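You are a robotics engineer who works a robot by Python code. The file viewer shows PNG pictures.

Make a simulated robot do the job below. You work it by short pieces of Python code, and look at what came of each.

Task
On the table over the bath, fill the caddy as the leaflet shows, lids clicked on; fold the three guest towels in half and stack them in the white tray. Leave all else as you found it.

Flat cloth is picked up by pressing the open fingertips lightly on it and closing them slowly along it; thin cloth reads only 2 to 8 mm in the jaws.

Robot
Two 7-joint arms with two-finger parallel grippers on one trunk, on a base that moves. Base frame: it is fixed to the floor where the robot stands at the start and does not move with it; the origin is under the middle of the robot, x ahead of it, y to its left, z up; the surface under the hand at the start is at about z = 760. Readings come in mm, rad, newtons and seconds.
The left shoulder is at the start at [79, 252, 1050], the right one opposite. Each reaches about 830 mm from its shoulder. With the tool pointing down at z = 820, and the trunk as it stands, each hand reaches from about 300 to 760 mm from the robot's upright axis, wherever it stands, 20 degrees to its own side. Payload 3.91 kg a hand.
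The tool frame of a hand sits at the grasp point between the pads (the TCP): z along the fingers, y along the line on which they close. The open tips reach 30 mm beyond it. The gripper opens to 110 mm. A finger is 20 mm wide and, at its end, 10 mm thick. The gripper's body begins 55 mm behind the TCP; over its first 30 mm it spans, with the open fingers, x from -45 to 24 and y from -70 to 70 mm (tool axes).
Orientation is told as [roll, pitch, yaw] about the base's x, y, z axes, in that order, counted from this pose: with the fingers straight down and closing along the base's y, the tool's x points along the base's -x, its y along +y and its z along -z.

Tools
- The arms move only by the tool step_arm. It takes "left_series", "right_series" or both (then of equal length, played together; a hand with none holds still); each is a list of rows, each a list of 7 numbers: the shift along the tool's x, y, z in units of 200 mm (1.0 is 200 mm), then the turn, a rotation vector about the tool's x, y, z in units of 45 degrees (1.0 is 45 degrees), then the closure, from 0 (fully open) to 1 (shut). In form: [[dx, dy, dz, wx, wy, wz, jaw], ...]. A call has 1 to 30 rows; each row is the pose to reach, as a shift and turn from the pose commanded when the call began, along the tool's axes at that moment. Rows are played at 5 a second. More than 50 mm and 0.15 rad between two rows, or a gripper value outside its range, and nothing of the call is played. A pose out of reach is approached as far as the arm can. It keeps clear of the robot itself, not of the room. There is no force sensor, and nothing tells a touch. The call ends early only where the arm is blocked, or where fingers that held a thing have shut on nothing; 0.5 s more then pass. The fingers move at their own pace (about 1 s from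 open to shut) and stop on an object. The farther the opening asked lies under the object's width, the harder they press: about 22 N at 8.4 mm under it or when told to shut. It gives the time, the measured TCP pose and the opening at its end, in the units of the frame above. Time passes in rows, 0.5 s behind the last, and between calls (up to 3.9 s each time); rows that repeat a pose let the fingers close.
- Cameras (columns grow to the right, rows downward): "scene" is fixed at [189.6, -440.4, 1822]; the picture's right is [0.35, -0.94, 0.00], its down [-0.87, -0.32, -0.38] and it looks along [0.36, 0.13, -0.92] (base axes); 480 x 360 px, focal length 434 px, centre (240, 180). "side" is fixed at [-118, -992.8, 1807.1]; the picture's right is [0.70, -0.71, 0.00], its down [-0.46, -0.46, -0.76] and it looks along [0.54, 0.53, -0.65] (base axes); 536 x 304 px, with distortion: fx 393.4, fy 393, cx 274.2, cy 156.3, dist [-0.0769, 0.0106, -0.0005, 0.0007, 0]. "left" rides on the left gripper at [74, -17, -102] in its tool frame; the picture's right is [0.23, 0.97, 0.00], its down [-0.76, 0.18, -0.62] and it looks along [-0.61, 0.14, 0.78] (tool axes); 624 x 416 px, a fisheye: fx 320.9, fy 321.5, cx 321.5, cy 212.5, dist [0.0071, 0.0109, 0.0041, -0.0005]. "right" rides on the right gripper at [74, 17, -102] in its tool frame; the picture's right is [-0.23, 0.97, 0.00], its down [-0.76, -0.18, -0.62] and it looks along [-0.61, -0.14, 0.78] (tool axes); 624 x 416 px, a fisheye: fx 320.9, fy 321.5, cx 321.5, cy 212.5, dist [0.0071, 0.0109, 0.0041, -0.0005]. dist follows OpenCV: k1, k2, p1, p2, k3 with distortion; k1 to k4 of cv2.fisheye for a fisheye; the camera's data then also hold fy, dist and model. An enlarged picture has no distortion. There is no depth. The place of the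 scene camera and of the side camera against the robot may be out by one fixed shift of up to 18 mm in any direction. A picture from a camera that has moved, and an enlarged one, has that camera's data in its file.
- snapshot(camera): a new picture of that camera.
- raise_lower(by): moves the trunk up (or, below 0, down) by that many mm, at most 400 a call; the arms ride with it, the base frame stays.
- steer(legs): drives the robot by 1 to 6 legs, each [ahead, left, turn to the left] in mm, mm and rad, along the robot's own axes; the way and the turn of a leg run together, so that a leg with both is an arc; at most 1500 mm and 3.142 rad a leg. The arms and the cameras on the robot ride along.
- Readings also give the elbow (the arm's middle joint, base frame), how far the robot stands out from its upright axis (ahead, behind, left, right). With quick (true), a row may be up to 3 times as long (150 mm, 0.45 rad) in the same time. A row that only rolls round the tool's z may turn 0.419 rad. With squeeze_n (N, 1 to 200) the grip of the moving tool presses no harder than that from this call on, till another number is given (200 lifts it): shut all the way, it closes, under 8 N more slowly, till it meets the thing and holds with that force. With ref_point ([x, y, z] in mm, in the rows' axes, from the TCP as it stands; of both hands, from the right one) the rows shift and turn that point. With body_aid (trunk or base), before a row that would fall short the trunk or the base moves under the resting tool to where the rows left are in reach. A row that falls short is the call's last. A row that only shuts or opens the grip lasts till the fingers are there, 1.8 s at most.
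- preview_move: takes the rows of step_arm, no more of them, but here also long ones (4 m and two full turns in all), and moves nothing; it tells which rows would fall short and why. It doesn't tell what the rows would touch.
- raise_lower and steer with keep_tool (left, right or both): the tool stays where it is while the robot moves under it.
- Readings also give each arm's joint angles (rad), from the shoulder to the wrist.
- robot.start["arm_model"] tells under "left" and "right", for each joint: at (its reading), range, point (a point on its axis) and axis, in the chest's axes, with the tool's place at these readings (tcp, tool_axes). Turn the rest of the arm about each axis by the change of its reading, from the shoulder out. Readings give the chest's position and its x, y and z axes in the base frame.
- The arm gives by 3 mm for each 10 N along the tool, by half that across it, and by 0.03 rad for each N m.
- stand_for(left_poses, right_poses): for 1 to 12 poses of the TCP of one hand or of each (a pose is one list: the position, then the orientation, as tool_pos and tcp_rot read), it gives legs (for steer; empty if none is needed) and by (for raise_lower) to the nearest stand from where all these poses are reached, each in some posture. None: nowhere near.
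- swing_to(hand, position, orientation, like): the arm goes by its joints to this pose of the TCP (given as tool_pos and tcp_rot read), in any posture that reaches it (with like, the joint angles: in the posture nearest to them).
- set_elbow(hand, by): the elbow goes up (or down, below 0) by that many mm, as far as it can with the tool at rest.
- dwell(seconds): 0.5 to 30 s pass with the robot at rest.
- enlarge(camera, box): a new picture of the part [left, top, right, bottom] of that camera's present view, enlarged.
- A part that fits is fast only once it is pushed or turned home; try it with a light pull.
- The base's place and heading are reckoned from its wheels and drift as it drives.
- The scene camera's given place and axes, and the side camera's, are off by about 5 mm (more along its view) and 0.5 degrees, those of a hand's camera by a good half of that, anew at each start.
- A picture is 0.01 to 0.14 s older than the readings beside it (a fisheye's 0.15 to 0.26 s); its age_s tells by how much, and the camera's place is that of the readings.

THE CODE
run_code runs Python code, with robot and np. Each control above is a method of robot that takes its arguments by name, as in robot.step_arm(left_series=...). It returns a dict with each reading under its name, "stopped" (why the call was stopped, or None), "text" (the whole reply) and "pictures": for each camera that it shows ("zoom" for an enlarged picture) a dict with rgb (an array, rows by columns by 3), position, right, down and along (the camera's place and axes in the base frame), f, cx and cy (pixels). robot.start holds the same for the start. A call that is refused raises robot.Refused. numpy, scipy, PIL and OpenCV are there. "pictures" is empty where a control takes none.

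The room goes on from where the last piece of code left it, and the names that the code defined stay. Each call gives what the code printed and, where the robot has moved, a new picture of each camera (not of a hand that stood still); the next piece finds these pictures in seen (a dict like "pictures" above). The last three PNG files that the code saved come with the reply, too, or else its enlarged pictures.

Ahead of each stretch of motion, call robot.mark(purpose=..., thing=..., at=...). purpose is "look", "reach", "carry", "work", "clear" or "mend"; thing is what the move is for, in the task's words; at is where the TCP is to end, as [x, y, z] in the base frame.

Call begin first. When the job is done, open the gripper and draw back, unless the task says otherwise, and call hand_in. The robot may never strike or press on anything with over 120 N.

Request:
begin()

```text
The code runs in /workdir/runs/start0.
t: 0.0
left_tool_pos: [432.7, 38.7, 1039.7]
left_tcp_rot: [0.003, 0.004, -0.002]
left_gripper_width: 110.1
left_joint angles: [2.536, 0.346, -1.478, 1.775, -1.159, 1.712, -1.669]
left_elbow: [376.9, 337.0, 1176.1]
right_tool_pos: [415.2, -358.1, 948.9]
right_tcp_rot: [-0.009, 0.0, 0.004]
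right_gripper_width: 110.1
right_joint angles: [2.519, 1.293, -1.7, 2.131, 1.773, -1.716, 0.841]
right_elbow: [191.9, -563.9, 1089.9]
trunk travel left (down, up): [-312.0, 202.0]
robot x, y, heading: [-1.8, -1.7, -0.001]
stands out: [480.0, 310.0, 390.0, 630.0]
chest position: [62.2, -0.1, 1061.0]
chest axes: [[0.8391, 0.0, -0.544], [0.0, 1.0, 0.0], [0.544, 0.0, 0.8391]]
at 0 s; pictures: scene, right, left, side
```

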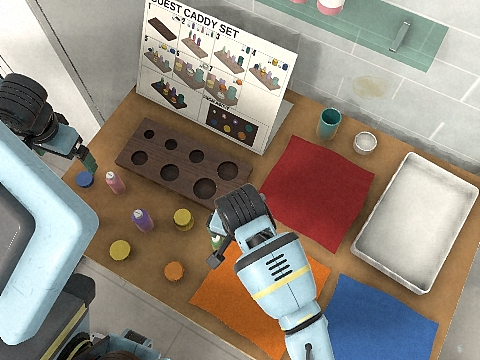

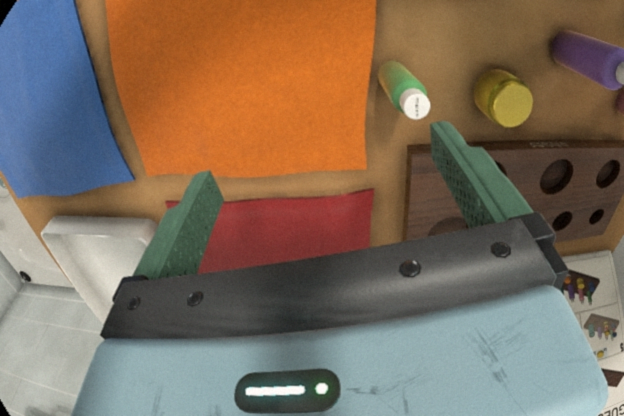

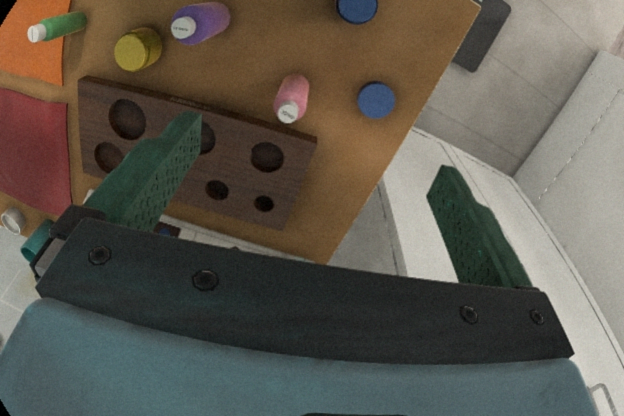

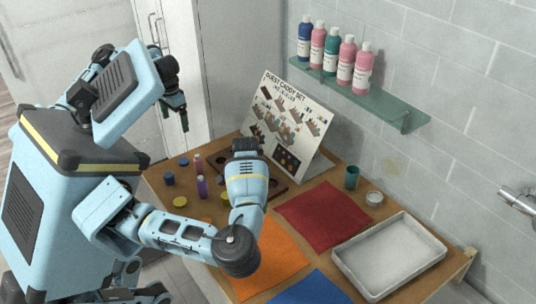

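```python
from PIL import Image
import cv2, os
print(robot.start.keys())
def save(p,name):
    Image.fromarray(p['rgb']).save(name)
def zoom(cam,box,name):
    r=robot.enlarge(camera=cam,box=box)
    p=r['pictures']['zoom']; save(p,name)
    return p
p=zoom('scene',[130,0,300,160],'z1.png')
print({k:v for k,v in p.items() if k!='rgb'}, p['rgb'].shape)
p=zoom('side',[235,65,340,190],'z2.png')
p=zoom('scene',[65,105,265,290],'z3.png')
```

```text
dict_keys(['stopped', 'text', 't', 'left_tool_pos', 'left_tcp_rot', 'left_gripper_width', 'left_joint angles', 'left_elbow', 'right_tool_pos', 'right_tcp_rot', 'right_gripper_width', 'right_joint angles', 'right_elbow', 'trunk travel left (down, up)', 'robot x, y, heading', 'stands out', 'chest position', 'chest axes', 'pictures', 'arm_model'])
{'position': array([ 189.6, -440.4, 1822. ]), 'right': array([ 0.3457, -0.9384,  0.    ]), 'down': array([-0.8666, -0.3192, -0.3835]), 'along': array([ 0.3599,  0.1326, -0.9235]), 'f': 975.9, 'cx': 296.2, 'cy': 405.0, 'age_s': 0.036} (360, 480, 3)
at 0 s; pictures: z1.png, z2.png, z3.png
```

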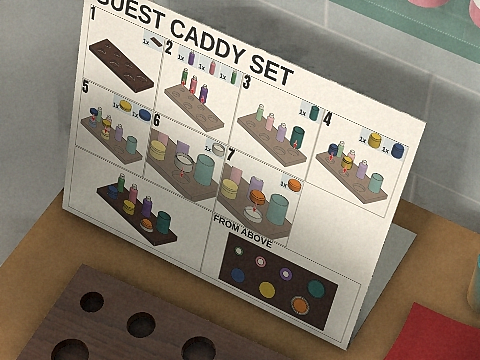

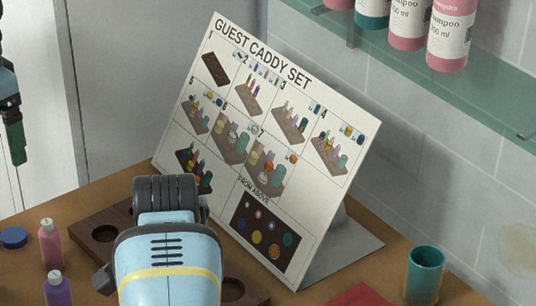

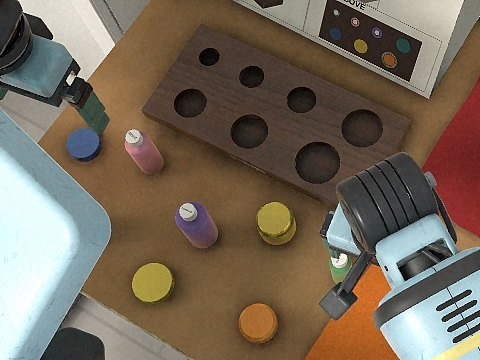

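```python
def zoomL(cam,box,name,k=2):
    r=robot.enlarge(camera=cam,box=box)
    p=r['pictures']['zoom']
    im=Image.fromarray(p['rgb']); im.resize((im.width*k,im.height*k),Image.LANCZOS).save(name)
    return p
p=zoomL('scene',[140,0,220,60],'z1.png')
p=zoomL('scene',[208,22,296,88],'z2.png')
p=zoomL('scene',[138,30,226,96],'z3.png')
```

```text
at 0 s; pictures: z1.png, z2.png, z3.png
```

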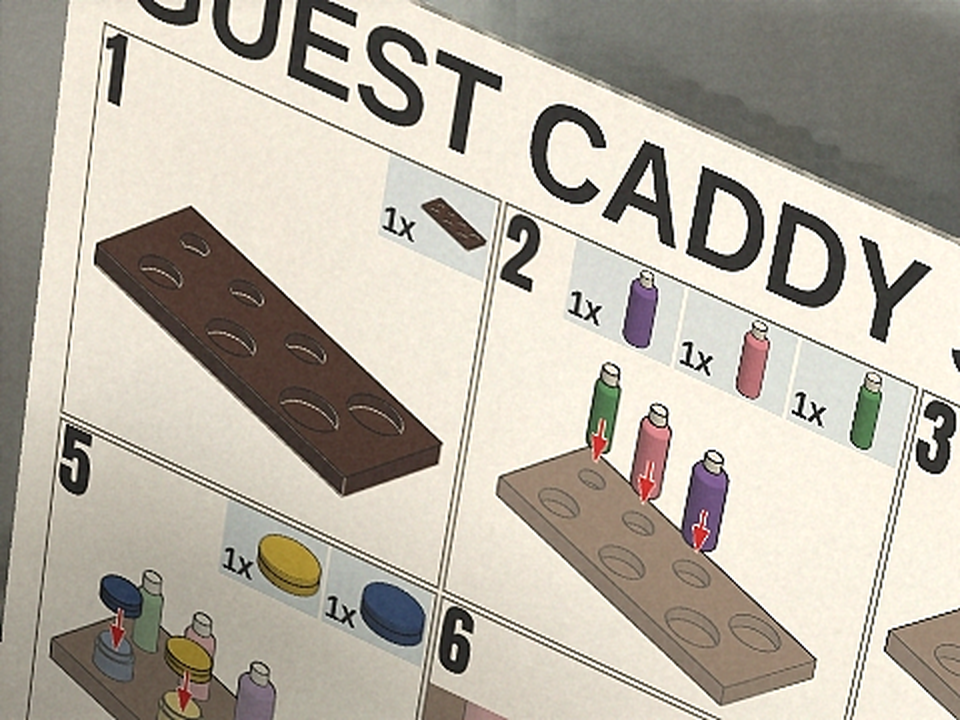

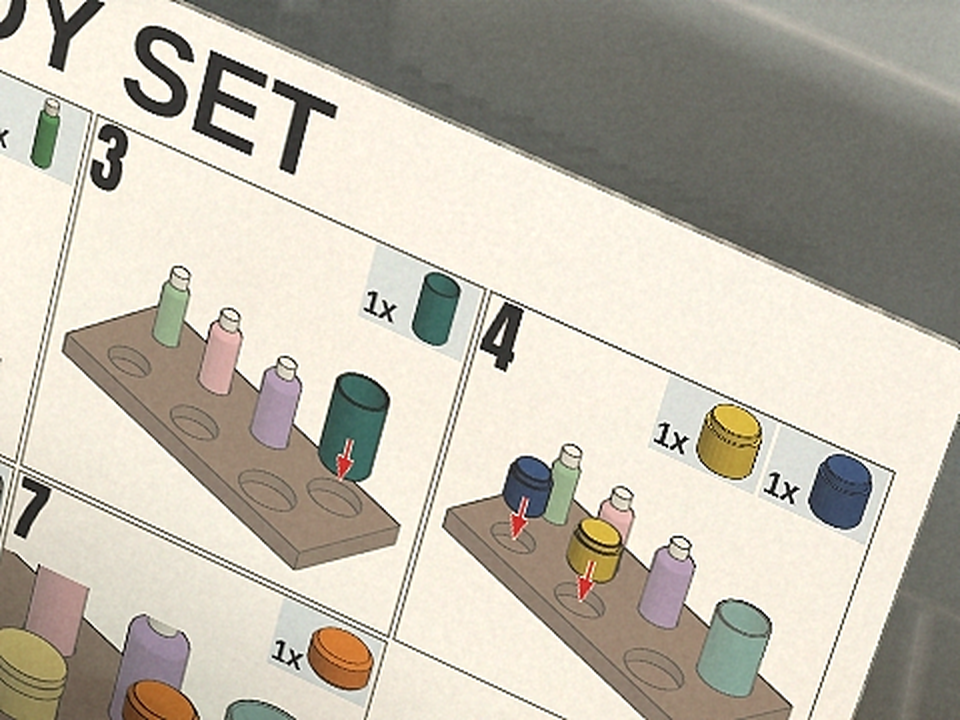

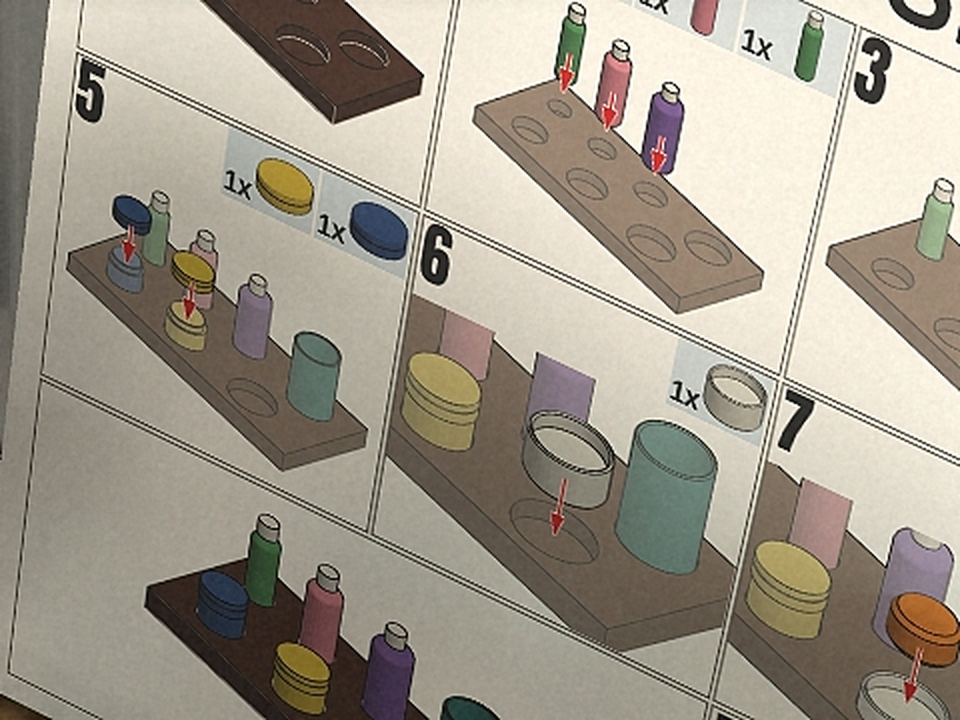

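```python
p=zoomL('scene',[168,50,248,110],'z1.png')
p=zoomL('scene',[193,88,273,148],'z2.png')
p=zoomL('scene',[134,62,214,122],'z3.png')
```

```text
at 0 s; pictures: z1.png, z2.png, z3.png
```

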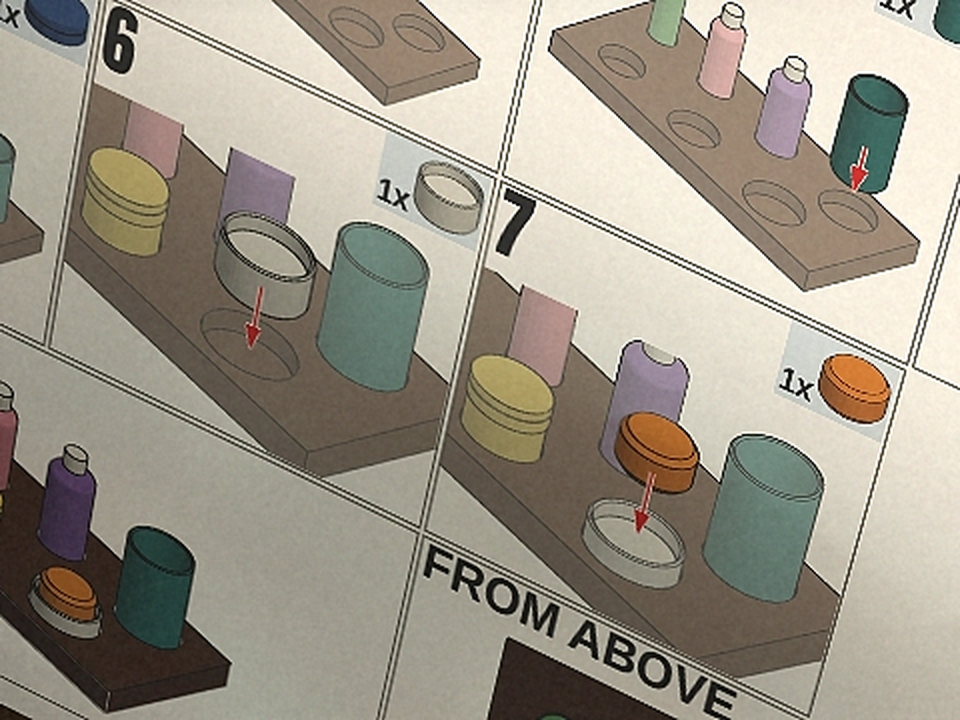

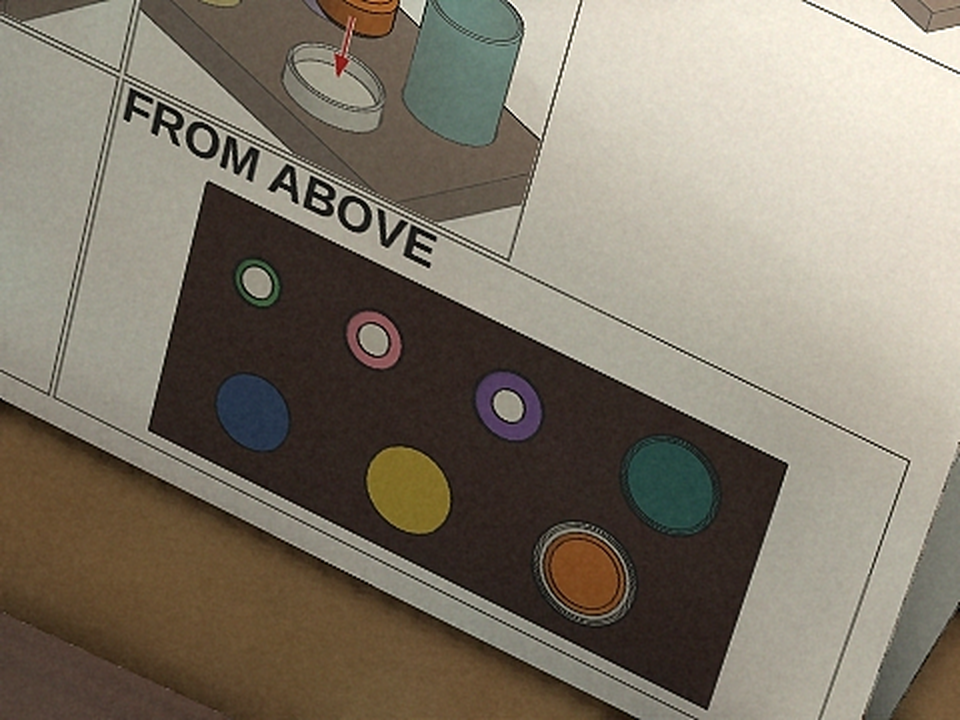

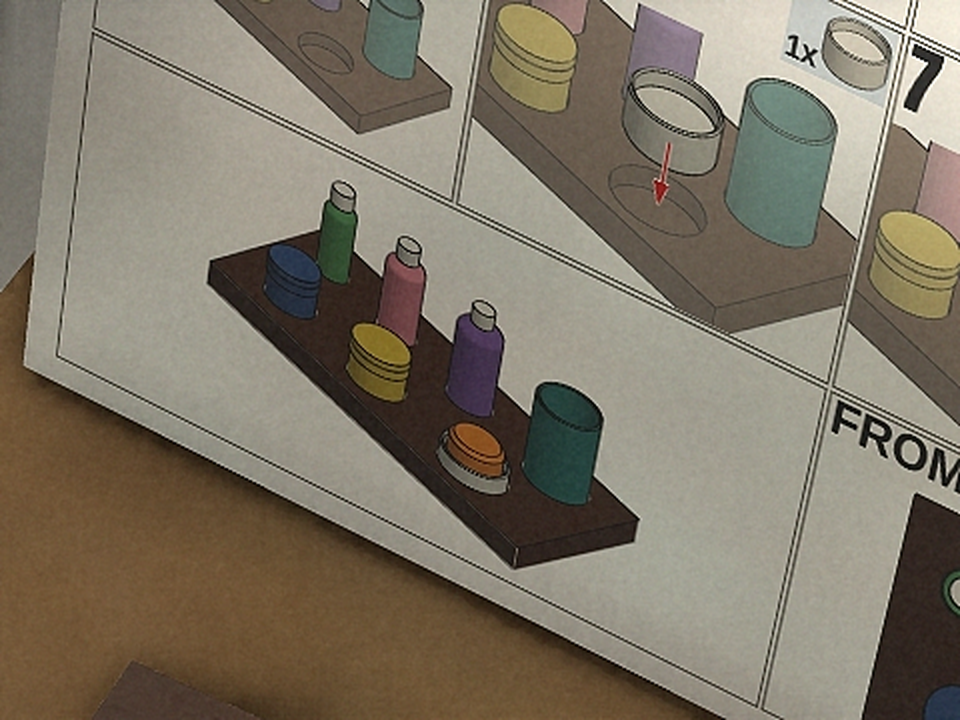

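```python
Z={}
Z['a']=zoomL('scene',[68,150,168,225],'z1.png')
Z['b']=zoomL('scene',[100,195,240,300],'z2.png')
Z['c']=zoomL('scene',[110,110,260,222],'z3.png')
```

```text
at 0 s; pictures: z1.png, z2.png, z3.png
```

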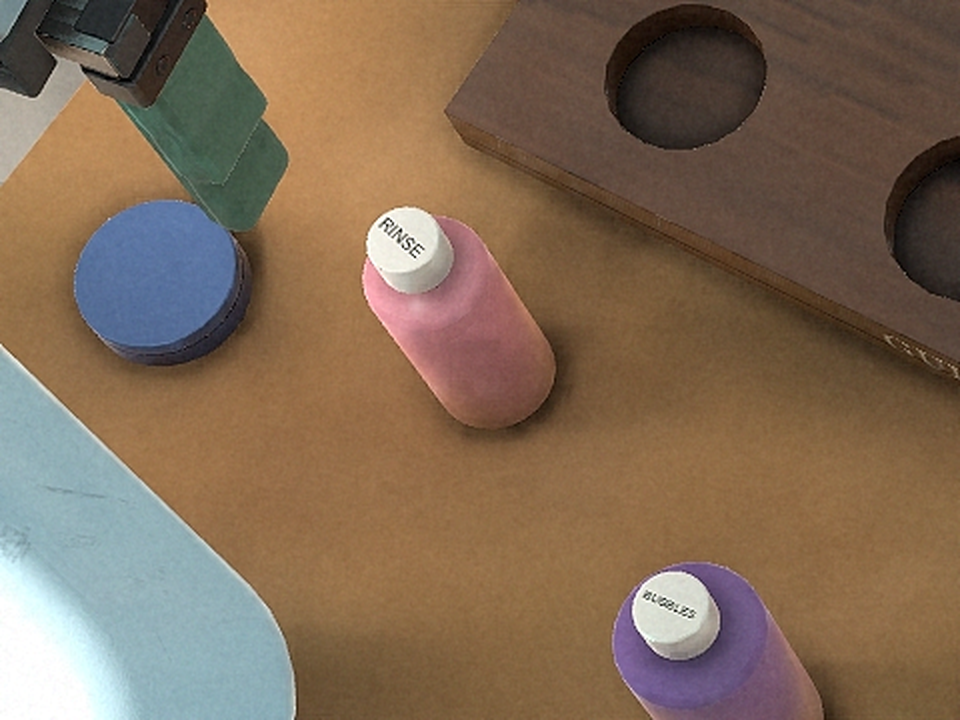

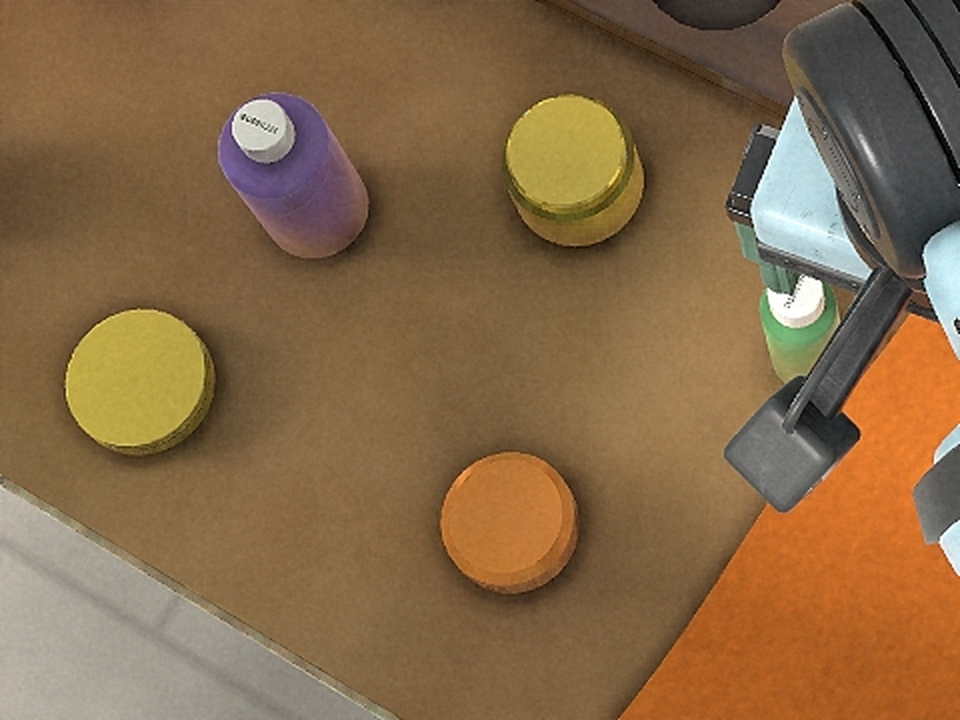

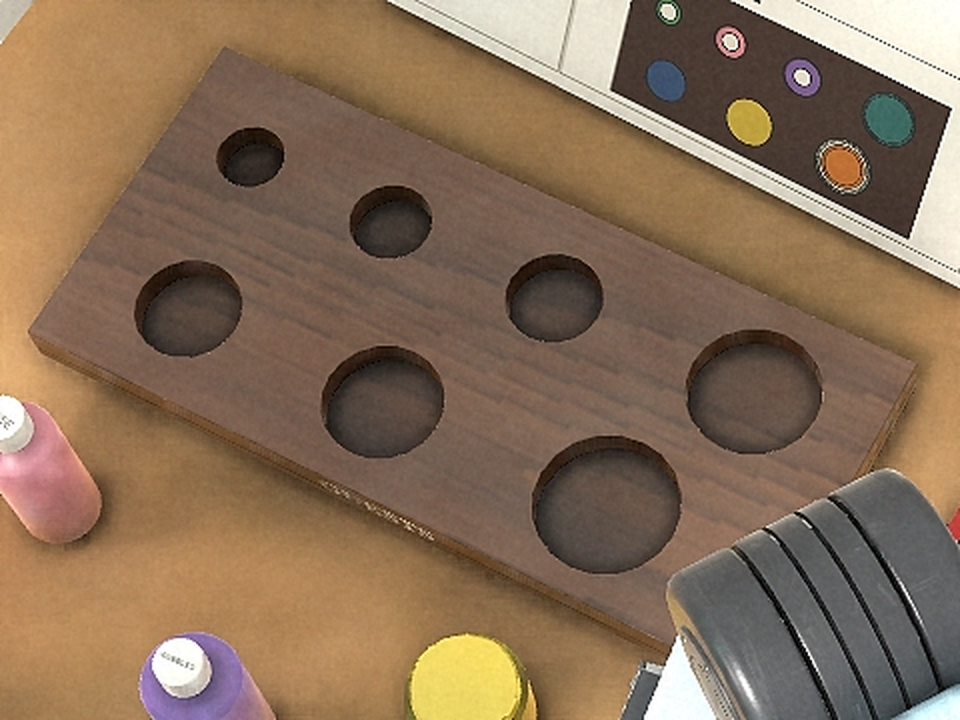

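```python
Z['d']=zoomL('side',[150,143,245,213],'z1.png')
Z['e']=zoomL('scene',[305,100,385,160],'z2.png')
Z['f']=zoomL('side',[320,160,410,212],'z3.png')
```

```text
at 0 s; pictures: z1.png, z2.png, z3.png
```

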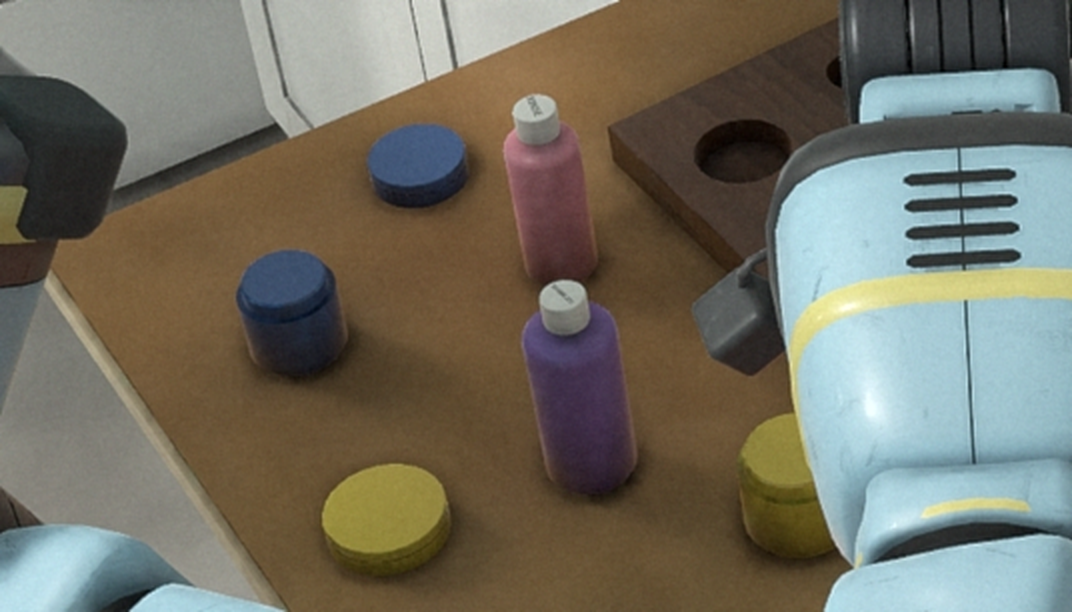

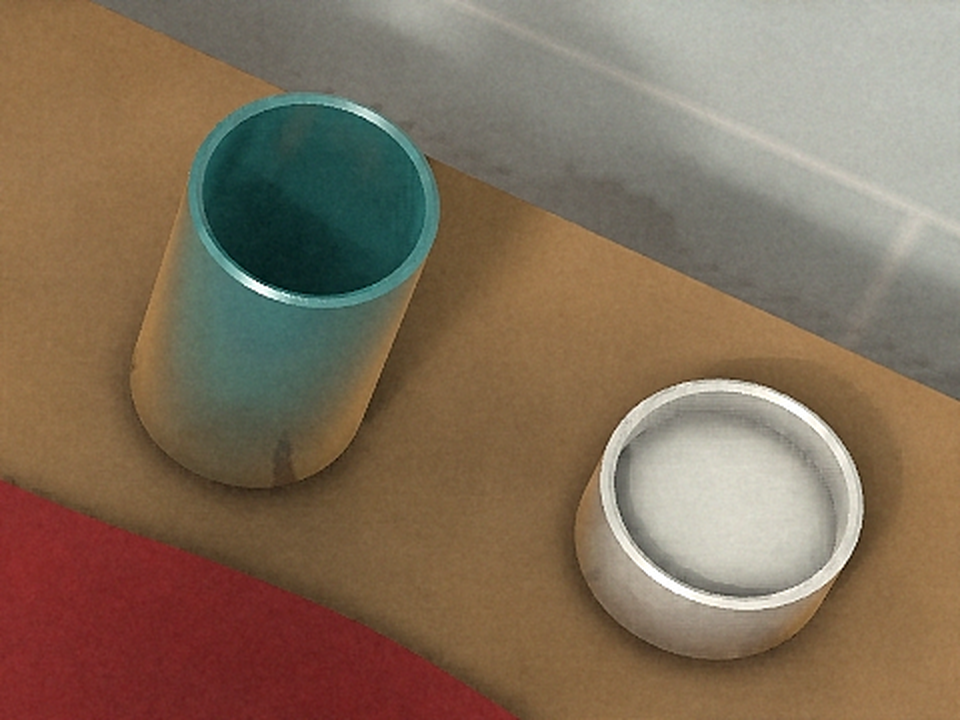

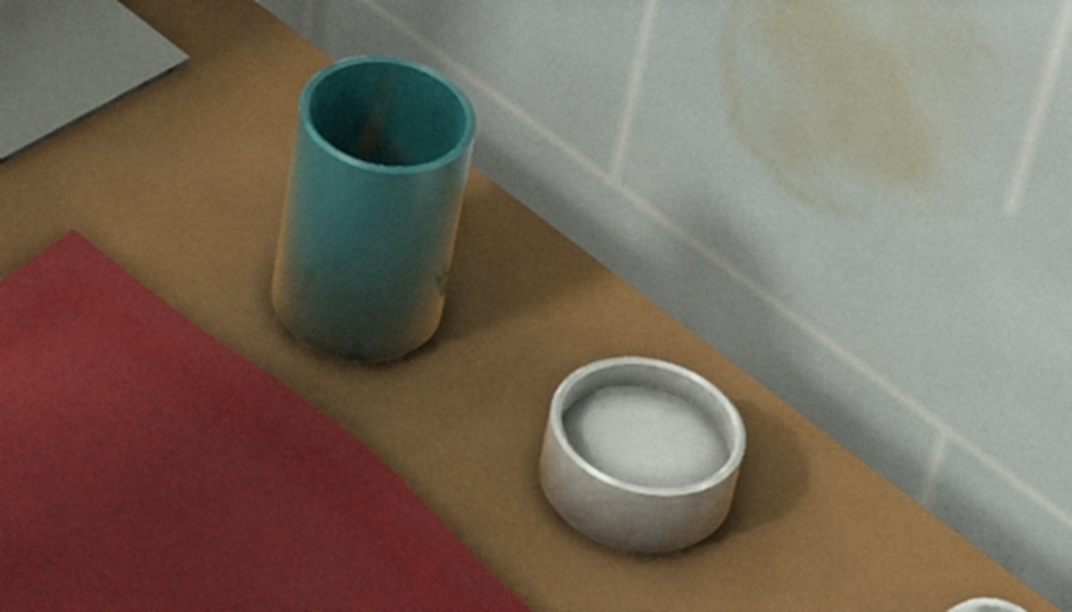

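```python
Z['g']=zoomL('left',[230,0,420,130],'z1.png')
Z['h']=zoomL('left',[15,0,255,160],'z2.png')
Z['i']=zoomL('right',[370,20,624,190],'z3.png')
for k,p in Z.items(): print(k,{kk:v for kk,v in p.items() if kk!='rgb'},p['rgb'].shape)
for k,p in robot.start['pictures'].items(): print(k,{kk:v for kk,v in p.items() if kk!='rgb'},p['rgb'].shape)
print(robot.start['arm_model'])
```

```text
a {'position': array([ 189.6, -440.4, 1822. ]), 'right': array([ 0.3457, -0.9384,  0.    ]), 'down': array([-0.8666, -0.3192, -0.3835]), 'along': array([ 0.3599,  0.1326, -0.9235]), 'f': 2081.9, 'cx': 825.6, 'cy': 144.0, 'age_s': 0.036} (360, 480, 3)
b {'position': array([ 189.6, -440.4, 1822. ]), 'right': array([ 0.3457, -0.9384,  0.    ]), 'down': array([-0.8666, -0.3192, -0.3835]), 'along': array([ 0.3599,  0.1326, -0.9235]), 'f': 1487.1, 'cx': 480.0, 'cy': -51.4, 'age_s': 0.036} (360, 480, 3)
c {'position': array([ 189.6, -440.4, 1822. ]), 'right': array([ 0.3457, -0.9384,  0.    ]), 'down': array([-0.8666, -0.3192, -0.3835]), 'along': array([ 0.3599,  0.1326, -0.9235]), 'f': 1387.9, 'cx': 416.0, 'cy': 224.8, 'age_s': 0.036} (360, 480, 3)
d {'position': array([-118. , -992.8, 1807.1]), 'right': array([ 0.7016, -0.7126,  0.    ]), 'down': array([-0.4646, -0.4575, -0.7582]), 'along': array([ 0.5403,  0.532 , -0.652 ]), 'f': 1702.8, 'cx': 602.8, 'cy': 58.0, 'age_s': 0.052} (306, 536, 3)
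e {'position': array([ 189.6, -440.4, 1822. ]), 'right': array([ 0.3457, -0.9384,  0.    ]), 'down': array([-0.8666, -0.3192, -0.3835]), 'along': array([ 0.3599,  0.1326, -0.9235]), 'f': 2602.3, 'cx': -390.0, 'cy': 480.0, 'age_s': 0.036} (360, 480, 3)
f {'position': array([-118. , -992.8, 1807.1]), 'right': array([ 0.7016, -0.7126,  0.    ]), 'down': array([-0.4646, -0.4575, -0.7582]), 'along': array([ 0.5403,  0.532 , -0.652 ]), 'f': 2287.1, 'cx': -264.2, 'cy': -21.7, 'age_s': 0.052} (306, 536, 3)
g {'position': array([ 359.9,   21.4, 1141.7]), 'right': array([-0.2251,  0.9744,  0.0046]), 'down': array([0.7636, 0.1735, 0.6218]), 'along': array([ 0.6051,  0.1435, -0.7831]), 'f': 871.8, 'cx': 299.3, 'cy': 775.3, 'age_s': 0.207} (624, 624, 3)
h {'position': array([ 359.9,   21.4, 1141.7]), 'right': array([-0.2251,  0.9744,  0.0046]), 'down': array([0.7636, 0.1735, 0.6218]), 'along': array([ 0.6051,  0.1435, -0.7831]), 'f': 315.6, 'cx': 676.5, 'cy': 676.5, 'age_s': 0.207} (624, 624, 3)
i {'position': array([ 340.7, -340.9, 1050.6]), 'right': array([ 0.2236,  0.9746, -0.0071]), 'down': array([ 0.7617, -0.1702,  0.6252]), 'along': array([ 0.6082, -0.1451, -0.7804]), 'f': 431.5, 'cx': -65.9, 'cy': 546.1, 'age_s': 0.255} (624, 624, 3)
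scene {'position': array([ 189.6, -440.4, 1822. ]), 'right': array([ 0.3457, -0.9384,  0.    ]), 'down': array([-0.8666, -0.3192, -0.3835]), 'along': array([ 0.3599,  0.1326, -0.9235]), 'f': 433.7, 'cx': 240.0, 'cy': 180.0, 'age_s': 0.036} (360, 480, 3)
right {'position': array([ 340.7, -340.9, 1050.6]), 'right': array([ 0.2236,  0.9746, -0.0071]), 'down': array([ 0.7617, -0.1702,  0.6252]), 'along': array([ 0.6082, -0.1451, -0.7804]), 'f': 320.9, 'cx': 321.5, 'cy': 212.5, 'fy': 321.5, 'dist': array([ 0.0071,  0.0109,  0.0041, -0.0005]), 'model': 'fisheye', 'age_s': 0.255} (416, 624, 3)
left {'position': array([ 359.9,   21.4, 1141.7]), 'right': array([-0.2251,  0.9744,  0.0046]), 'down': array([0.7636, 0.1735, 0.6218]), 'along': array([ 0.6051,  0.1435, -0.7831]), 'f': 320.9, 'cx': 321.5, 'cy': 212.5, 'fy': 321.5, 'dist': array([ 0.0071,  0.0109,  0.0041, -0.0005]), 'model': 'fisheye', 'age_s': 0.207} (416, 624, 3)
side {'position': array([-118. , -992.8, 1807.1]), 'right': array([ 0.7016, -0.7126,  0.    ]), 'down': array([-0.4646, -0.4575, -0.7582]), 'along': array([ 0.5403,  0.532 , -0.652 ]), 'f': 393.4, 'cx': 274.2, 'cy': 156.3, 'fy': 393.0, 'dist': array([-0.0769,  0.0106, -0.0005,  0.0007,  0.    ]), 'model': 'radial', 'age_s': 0.052} (304, 536, 3)
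{'left': {'at': [2.53614, 0.34558, -1.47777, 1.77465, -1.1596, 1.71164, -1.66871], 'range': [[-1.15192, 2.96706], [-0.40143, 2.56563], [-2.56563, 2.56563], [0.03491, 2.51327], [-2.86234, 2.86234], [-2.00713, 2.00713], [-3.00197, 3.00197]], 'point': [[20.0, 182.0, 0.0], [20.0, 252.0, 0.0], [73.5, 285.8, 77.2], [201.7, 336.6, 267.4], [218.6, 244.0, 308.5], [219.6, 38.0, 343.3], [249.4, 38.2, 297.1]], 'axis': [[0.0, -1.0, 0.0], [-0.8222, 0.0, 0.5692], [-0.5355, -0.3388, -0.7736], [0.8366, -0.0874, -0.5408], [-0.0048, 0.986, -0.1668], [0.8366, 0.0953, 0.5395], [-0.5417, -0.0028, 0.8405]], 'slides': [False, False, False, False, False, False, False], 'tcp': [322.5, 38.6, 183.6], 'tool_axes': [[-0.8405, 0.0024, -0.5417], [0.0005, 1.0, 0.0037], [0.5417, 0.0028, -0.8405]]}, 'right': {'at': [2.51834, 1.29346, -1.7003, 2.13087, 1.77256, -1.71636, 0.8409], 'range': [[-1.15192, 2.96706], [-0.40143, 2.56563], [-2.56563, 2.56563], [0.03491, 2.51327], [-2.86234, 2.86234], [-2.00713, 2.00713], [-3.00197, 3.00197]], 'point': [[20.0, -182.0, 0.0], [20.0, -252.0, 0.0], [36.0, -348.0, 22.2], [93.0, -563.9, 95.0], [154.4, -511.2, 158.4], [253.7, -356.4, 257.4], [283.7, -356.9, 211.3]], 'axis': [[0.0, -1.0, 0.0], [0.812, 0.0, -0.5837], [0.1598, -0.9618, 0.2223], [-0.7327, 0.0354, 0.6796], [0.4756, 0.741, 0.4741], [0.6238, -0.6641, 0.4121], [0.5447, -0.0088, -0.8386]], 'slides': [False, False, False, False, False, False, False], 'tcp': [357.2, -358.1, 98.1], 'tool_axes': [[-0.8386, -0.0036, -0.5447], [0.0017, 1.0, -0.0094], [0.5447, -0.0088, -0.8386]]}}
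at 0 s; pictures: z1.png, z2.png, z3.png
```

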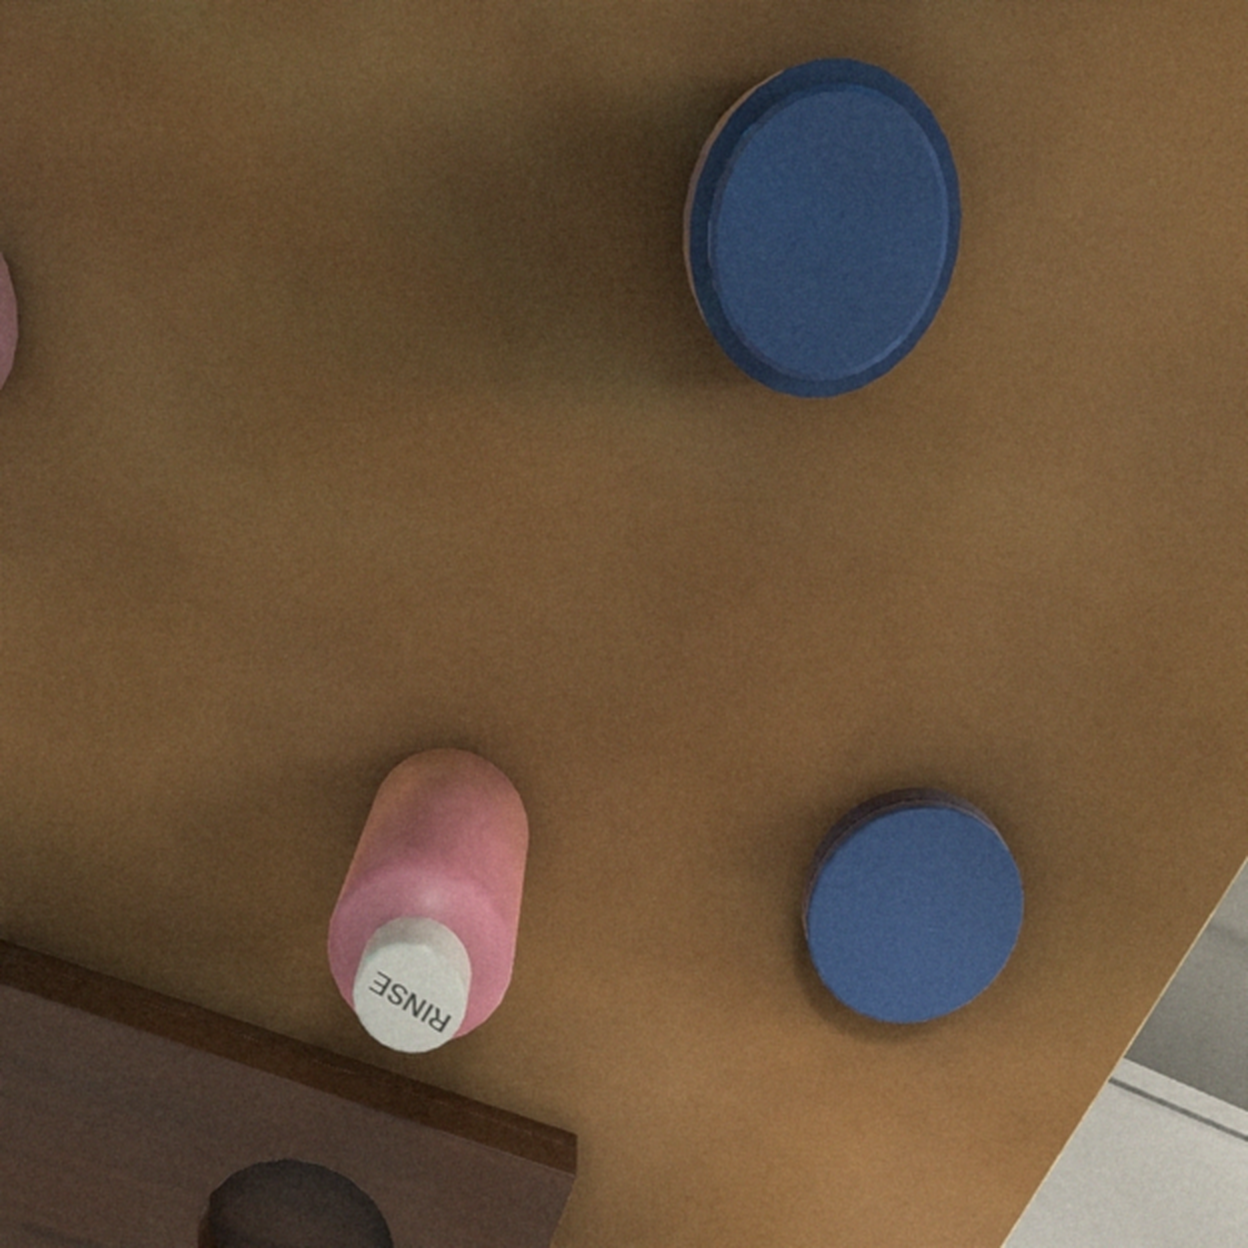

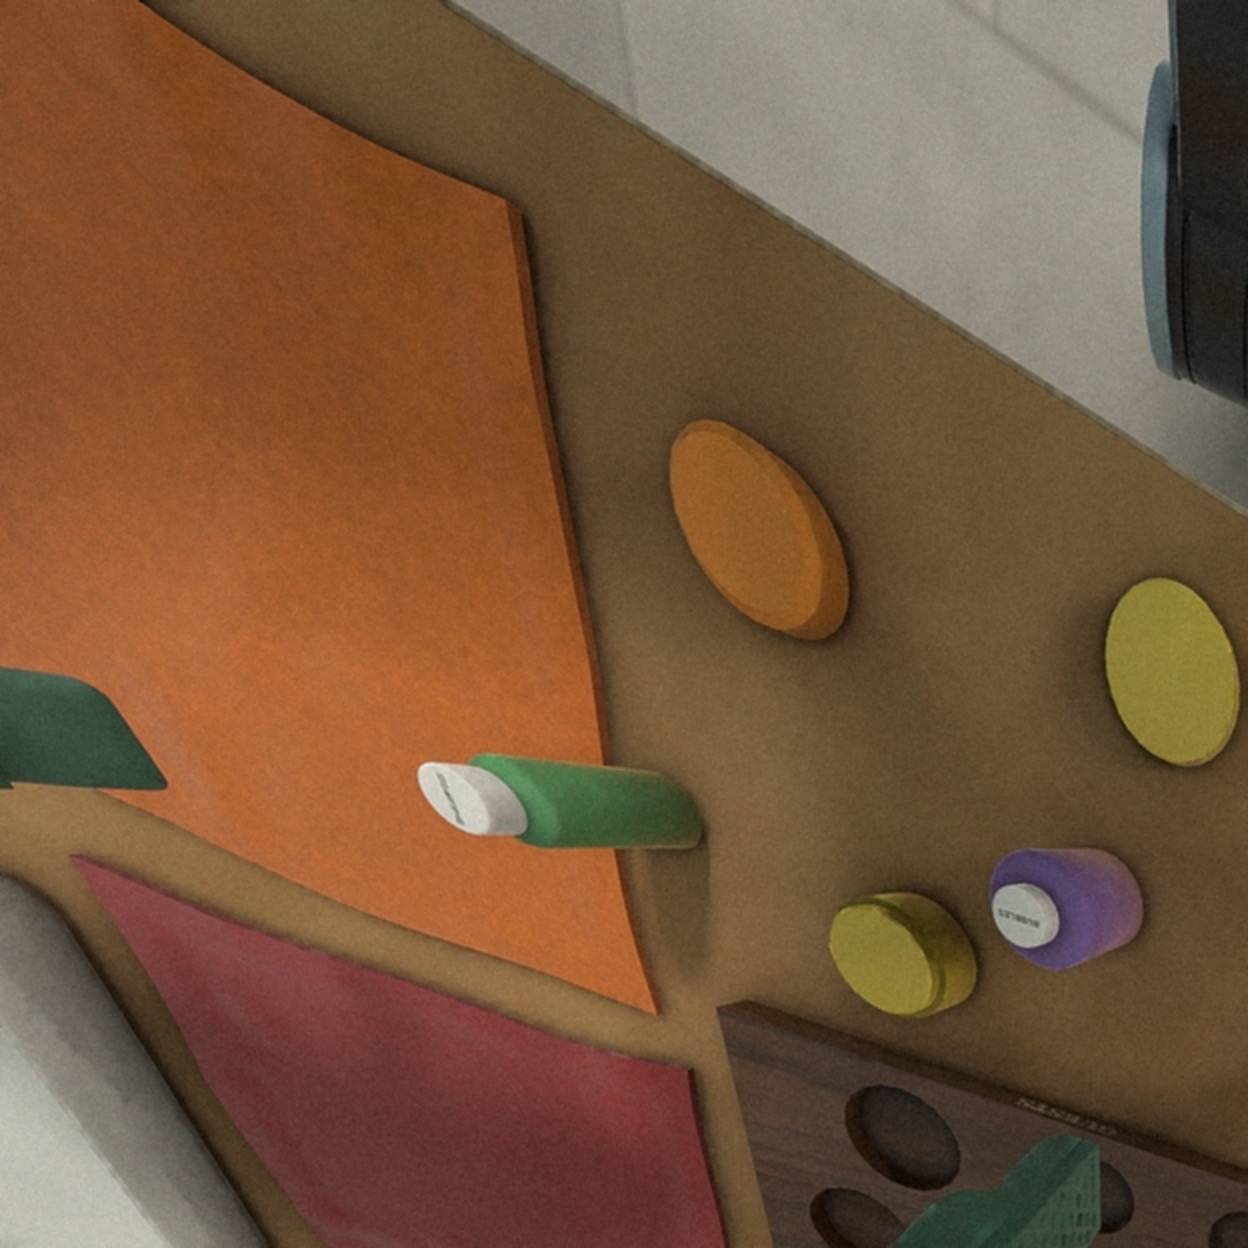

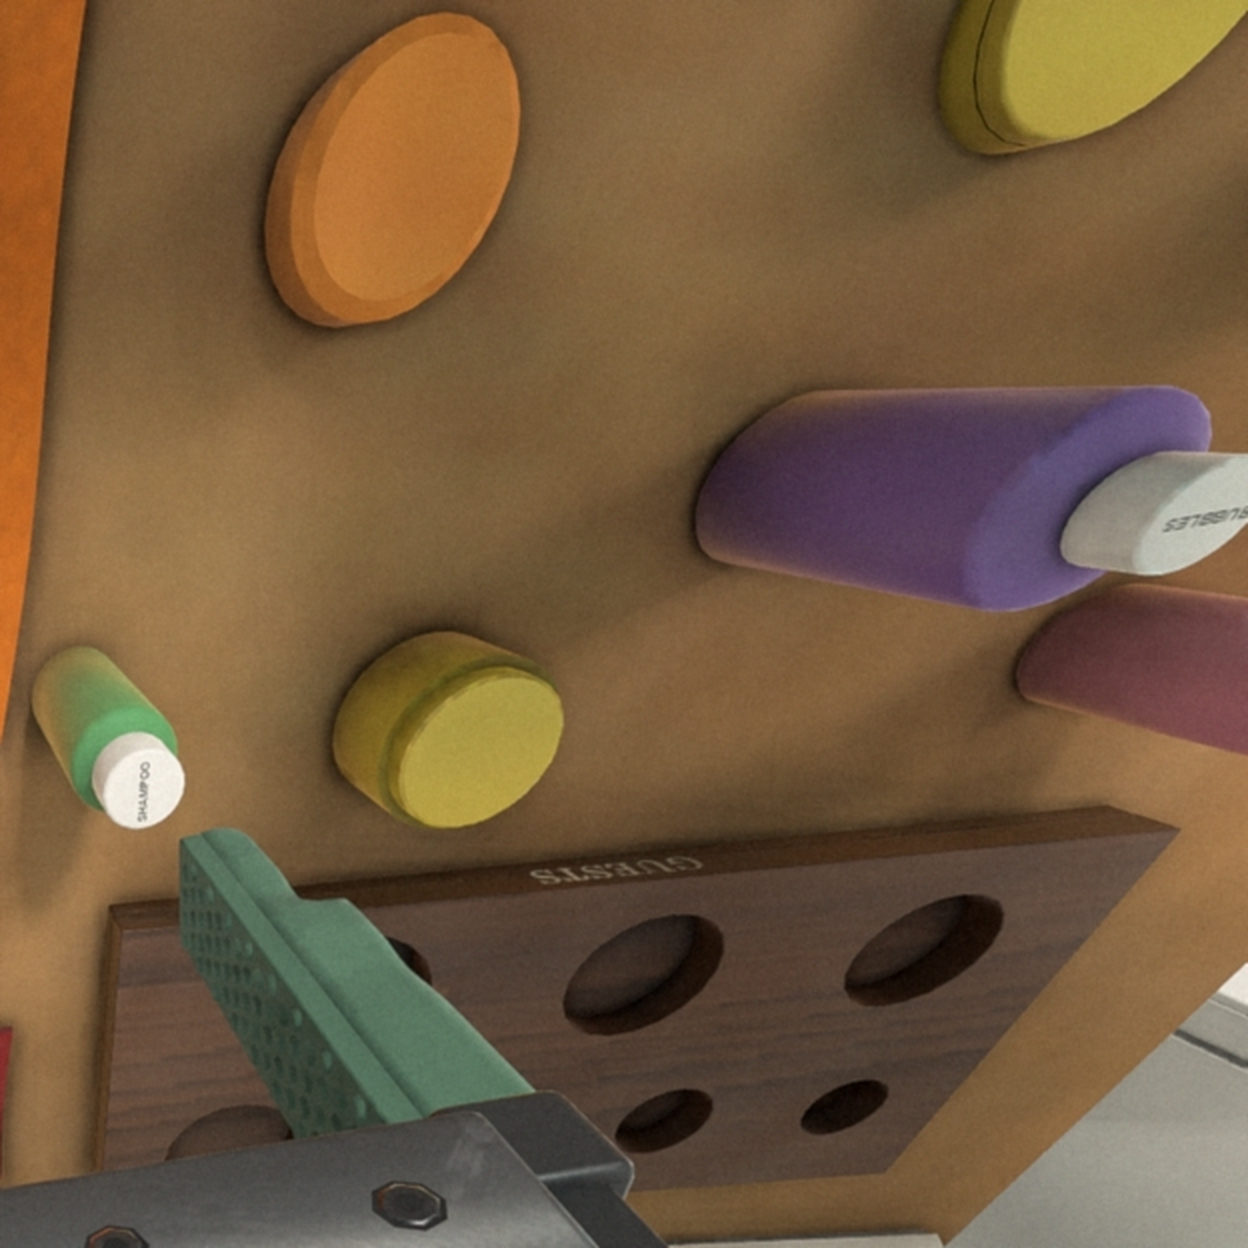

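```python
from scipy.spatial.transform import Rotation as Rot
from scipy.optimize import least_squares
np.set_printoptions(precision=1,suppress=True,linewidth=160)
def ray(p,u,v):
    fx=p['f']; fy=p.get('fy',fx)
    x=(u-p['cx'])/fx; y=(v-p['cy'])/fy
    m=p.get('model')
    if m=='fisheye':
        td=np.hypot(x,y); k=p['dist']; t=td
        for _ in range(20):
            t=td/(1+k[0]*t**2+k[1]*t**4+k[2]*t**6+k[3]*t**8)
        d=np.array([np.sin(t)*x/max(td,1e-9),np.sin(t)*y/max(td,1e-9),np.cos(t)])
    elif m=='radial':
        q=cv2.undistortPoints(np.array([[[x,y]]],float),np.eye(3),np.array(p['dist']))[0,0]
        d=np.array([q[0],q[1],1])
    else: d=np.array([x,y,1.])
    w=d[0]*np.array(p['right'])+d[1]*np.array(p['down'])+d[2]*np.array(p['along'])
    return np.array(p['position'],float),w/np.linalg.norm(w)
def proj(p,X):
    X=np.atleast_2d(X)-p['position']
    c=np.stack([X@p['right'],X@p['down'],X@p['along']],1)
    fx=p['f']; fy=p.get('fy',fx); m=p.get('model')
    if m=='fisheye':
        r=np.hypot(c[:,0],c[:,1]); t=np.arctan2(r,c[:,2]); k=p['dist']
        td=t*(1+k[0]*t**2+k[1]*t**4+k[2]*t**6+k[3]*t**8)
        x=c[:,0]/np.maximum(r,1e-9)*td; y=c[:,1]/np.maximum(r,1e-9)*td
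    else:
        x=c[:,0]/c[:,2]; y=c[:,1]/c[:,2]
        if m=='radial':
            k=p['dist']; r2=x*x+y*y; s=1+k[0]*r2+k[1]*r2**2+k[4]*r2**3
            x,y=x*s+2*k[2]*x*y+k[3]*(r2+2*x*x), y*s+k[2]*(r2+2*y*y)+2*k[3]*x*y
    return np.stack([fx*x+p['cx'],fy*y+p['cy']],1)
def hit(p,u,v,z):
    o,d=ray(p,u,v); return o+d*(z-o[2])/d[2]
def tri(obs):
    A=np.zeros((3,3)); b=np.zeros(3); rs=[]
    for p,u,v in obs:
        o,d=ray(p,u,v); M=np.eye(3)-np.outer(d,d); A+=M; b+=M@o; rs.append((o,M))
    X=np.linalg.solve(A,b)
    return X,np.array([np.linalg.norm(M@(X-o)) for o,M in rs])
O={
'pink':[('a',403,242),('g',411,996),('d',534,106)],
'purple':[('a',673,609),('d',564,295),('h',1021,916)],
'green':[('i',144,790),('h',446,795)],
'yjar':[('b',565,151),('i',479,751),('h',878,957)],
'bjar':[('g',830,229),('d',286,280)],
'blid':[('a',156,273),('g',914,915),('d',418,156)],
'ylid':[('b',136,377),('d',385,508),('h',1171,671)],
'soap':[('b',505,516),('i',415,166),('h',748,529)],
'cup':[('e',314,200),('f',387,114)],
'dish':[('e',731,494),('f',647,425)],
'cFL':[('a',445,111),('g',577,1173),('d',609,127),('i',1179,828)],
'cFLb':[('a',468,145),('g',577,1136),('d',612,160),('i',1106,806)],
'cFR':[('h',719,1008),('i',121,927)],
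'cBL':[('c',223,47),('i',886,1171)],
'F1':[('c',188,308),('i',924,950),('d',744,151)],
'F2':[('c',382,402),('i',643,974)],
'B1':[('c',250,157),('i',845,1107)],
'B2':[('c',390,222),('i',664,1120)],
'F3':[('c',607,504),('h',903,1137)],
}
for k,o in O.items():
    X,r=tri([(Z[c],u/2,v/2) for c,u,v in o]); 
    h=[(Z[c],u/2,v/2) for c,u,v in o if c in 'ghi']
    print(k,X,r, tri(h) if len(h)>1 else '')
```

```text
pink [480.4  13.  834.2] [6.3 3.3 4.7] 
purple [ 409.9 -101.   844.1] [3.5 5.4 3.3] 
green [ 420.8 -294.   844.4] [4.6 4.6] (array([ 420.8, -294. ,  844.4]), array([4.6, 4.6]))
yjar [ 451.2 -189.6  790.8] [3.7 6.1 3.6] (array([ 452.3, -187.8,  792. ]), array([4.6, 4.6]))
bjar [365.5  58.6 780.3] [7.5 7.5] 
blid [473.8 116.6 744.5] [7.5 5.9 6.3] 
ylid [325.  -68.9 758.3] [3.3 7.5 7.6] 
soap [ 323.1 -216.8  768.7] [3.4 5.2 4.3] (array([ 323.4, -214.6,  770.7]), array([4.3, 4.3]))
cup [ 822.4 -461.9  844.5] [2.6 2.6] 
dish [ 817.  -571.   789.7] [2.8 2.8] 
cFL [541.7  53.7 765.4] [8.6 6.2 3.8 5.8] (array([544.1,  59.4, 766.2]), array([2.9, 2.9]))
cFLb [541.6  53.4 744.5] [9.5 6.5 2.8 5.8] (array([544.8,  59.5, 744.6]), array([2.8, 2.8]))
cFR [ 500.1 -286.9  770.7] [3.9 3.9] (array([ 500.1, -286.9,  770.7]), array([3.9, 3.9]))
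cBL [680.1  18.  785.8] [1.7 1.7] 
F1 [564.4 -21.5 783.8] [3.5 1.9 3.2] 
F2 [ 549.7 -114.9  790. ] [1.8 1.8] 
B1 [635.  -16.3 787.3] [2.1 2.1] 
B2 [626.  -84.5 788.9] [1.5 1.5] 
F3 [ 549.3 -209.8  763.2] [1.5 1.5]
at 0 s; pictures: none, as the robot has not moved
```

```python
def ortho(p,z,xc,yc,hx,hy,res):
    # picture: up = +x, left = +y
    xs=xc+hx-(np.arange(int(2*hx/res))+.5)*res; ys=yc+hy-(np.arange(int(2*hy/res))+.5)*res
    XX,YY=np.meshgrid(xs,ys,indexing='ij')
    P=np.stack([XX.ravel(),YY.ravel(),np.full(XX.size,z)],1)
    uv=proj(p,P).astype(np.float32)-.5
    behind=((P-p['position'])@p['along'])<0
    uv[behind]=-10
    return cv2.remap(p['rgb'],uv[:,0].reshape(XX.shape),uv[:,1].reshape(XX.shape),cv2.INTER_CUBIC)
def grid(im,xc,yc,hx,hy,res,step=100):
    im=im.copy()
    for x in np.arange(np.ceil((xc-hx)/step)*step,xc+hx,step):
        r=int((xc+hx-x)/res); cv2.line(im,(0,r),(im.shape[1],r),(255,255,255),1); cv2.putText(im,str(int(x)),(2,r-2),0,.4,(0,255,255),1)
    for y in np.arange(np.ceil((yc-hy)/step)*step,yc+hy,step):
        c=int((yc+hy-y)/res); cv2.line(im,(c,0),(c,im.shape[0]),(255,255,255),1); cv2.putText(im,str(int(y)),(c+2,12),0,.4,(0,255,255),1)
    return im
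S0=robot.start['pictures']
for i,c in enumerate(['scene','side']):
    a=(560,-400,480,680,1.2)
    Image.fromarray(grid(ortho(S0[c],755,*a),*a)).save(f'o{i}.png')
p=zoomL('side',[0,0,536,304],'z3.png')
```

```text
at 0 s; pictures: o0.png, o1.png, z3.png
```

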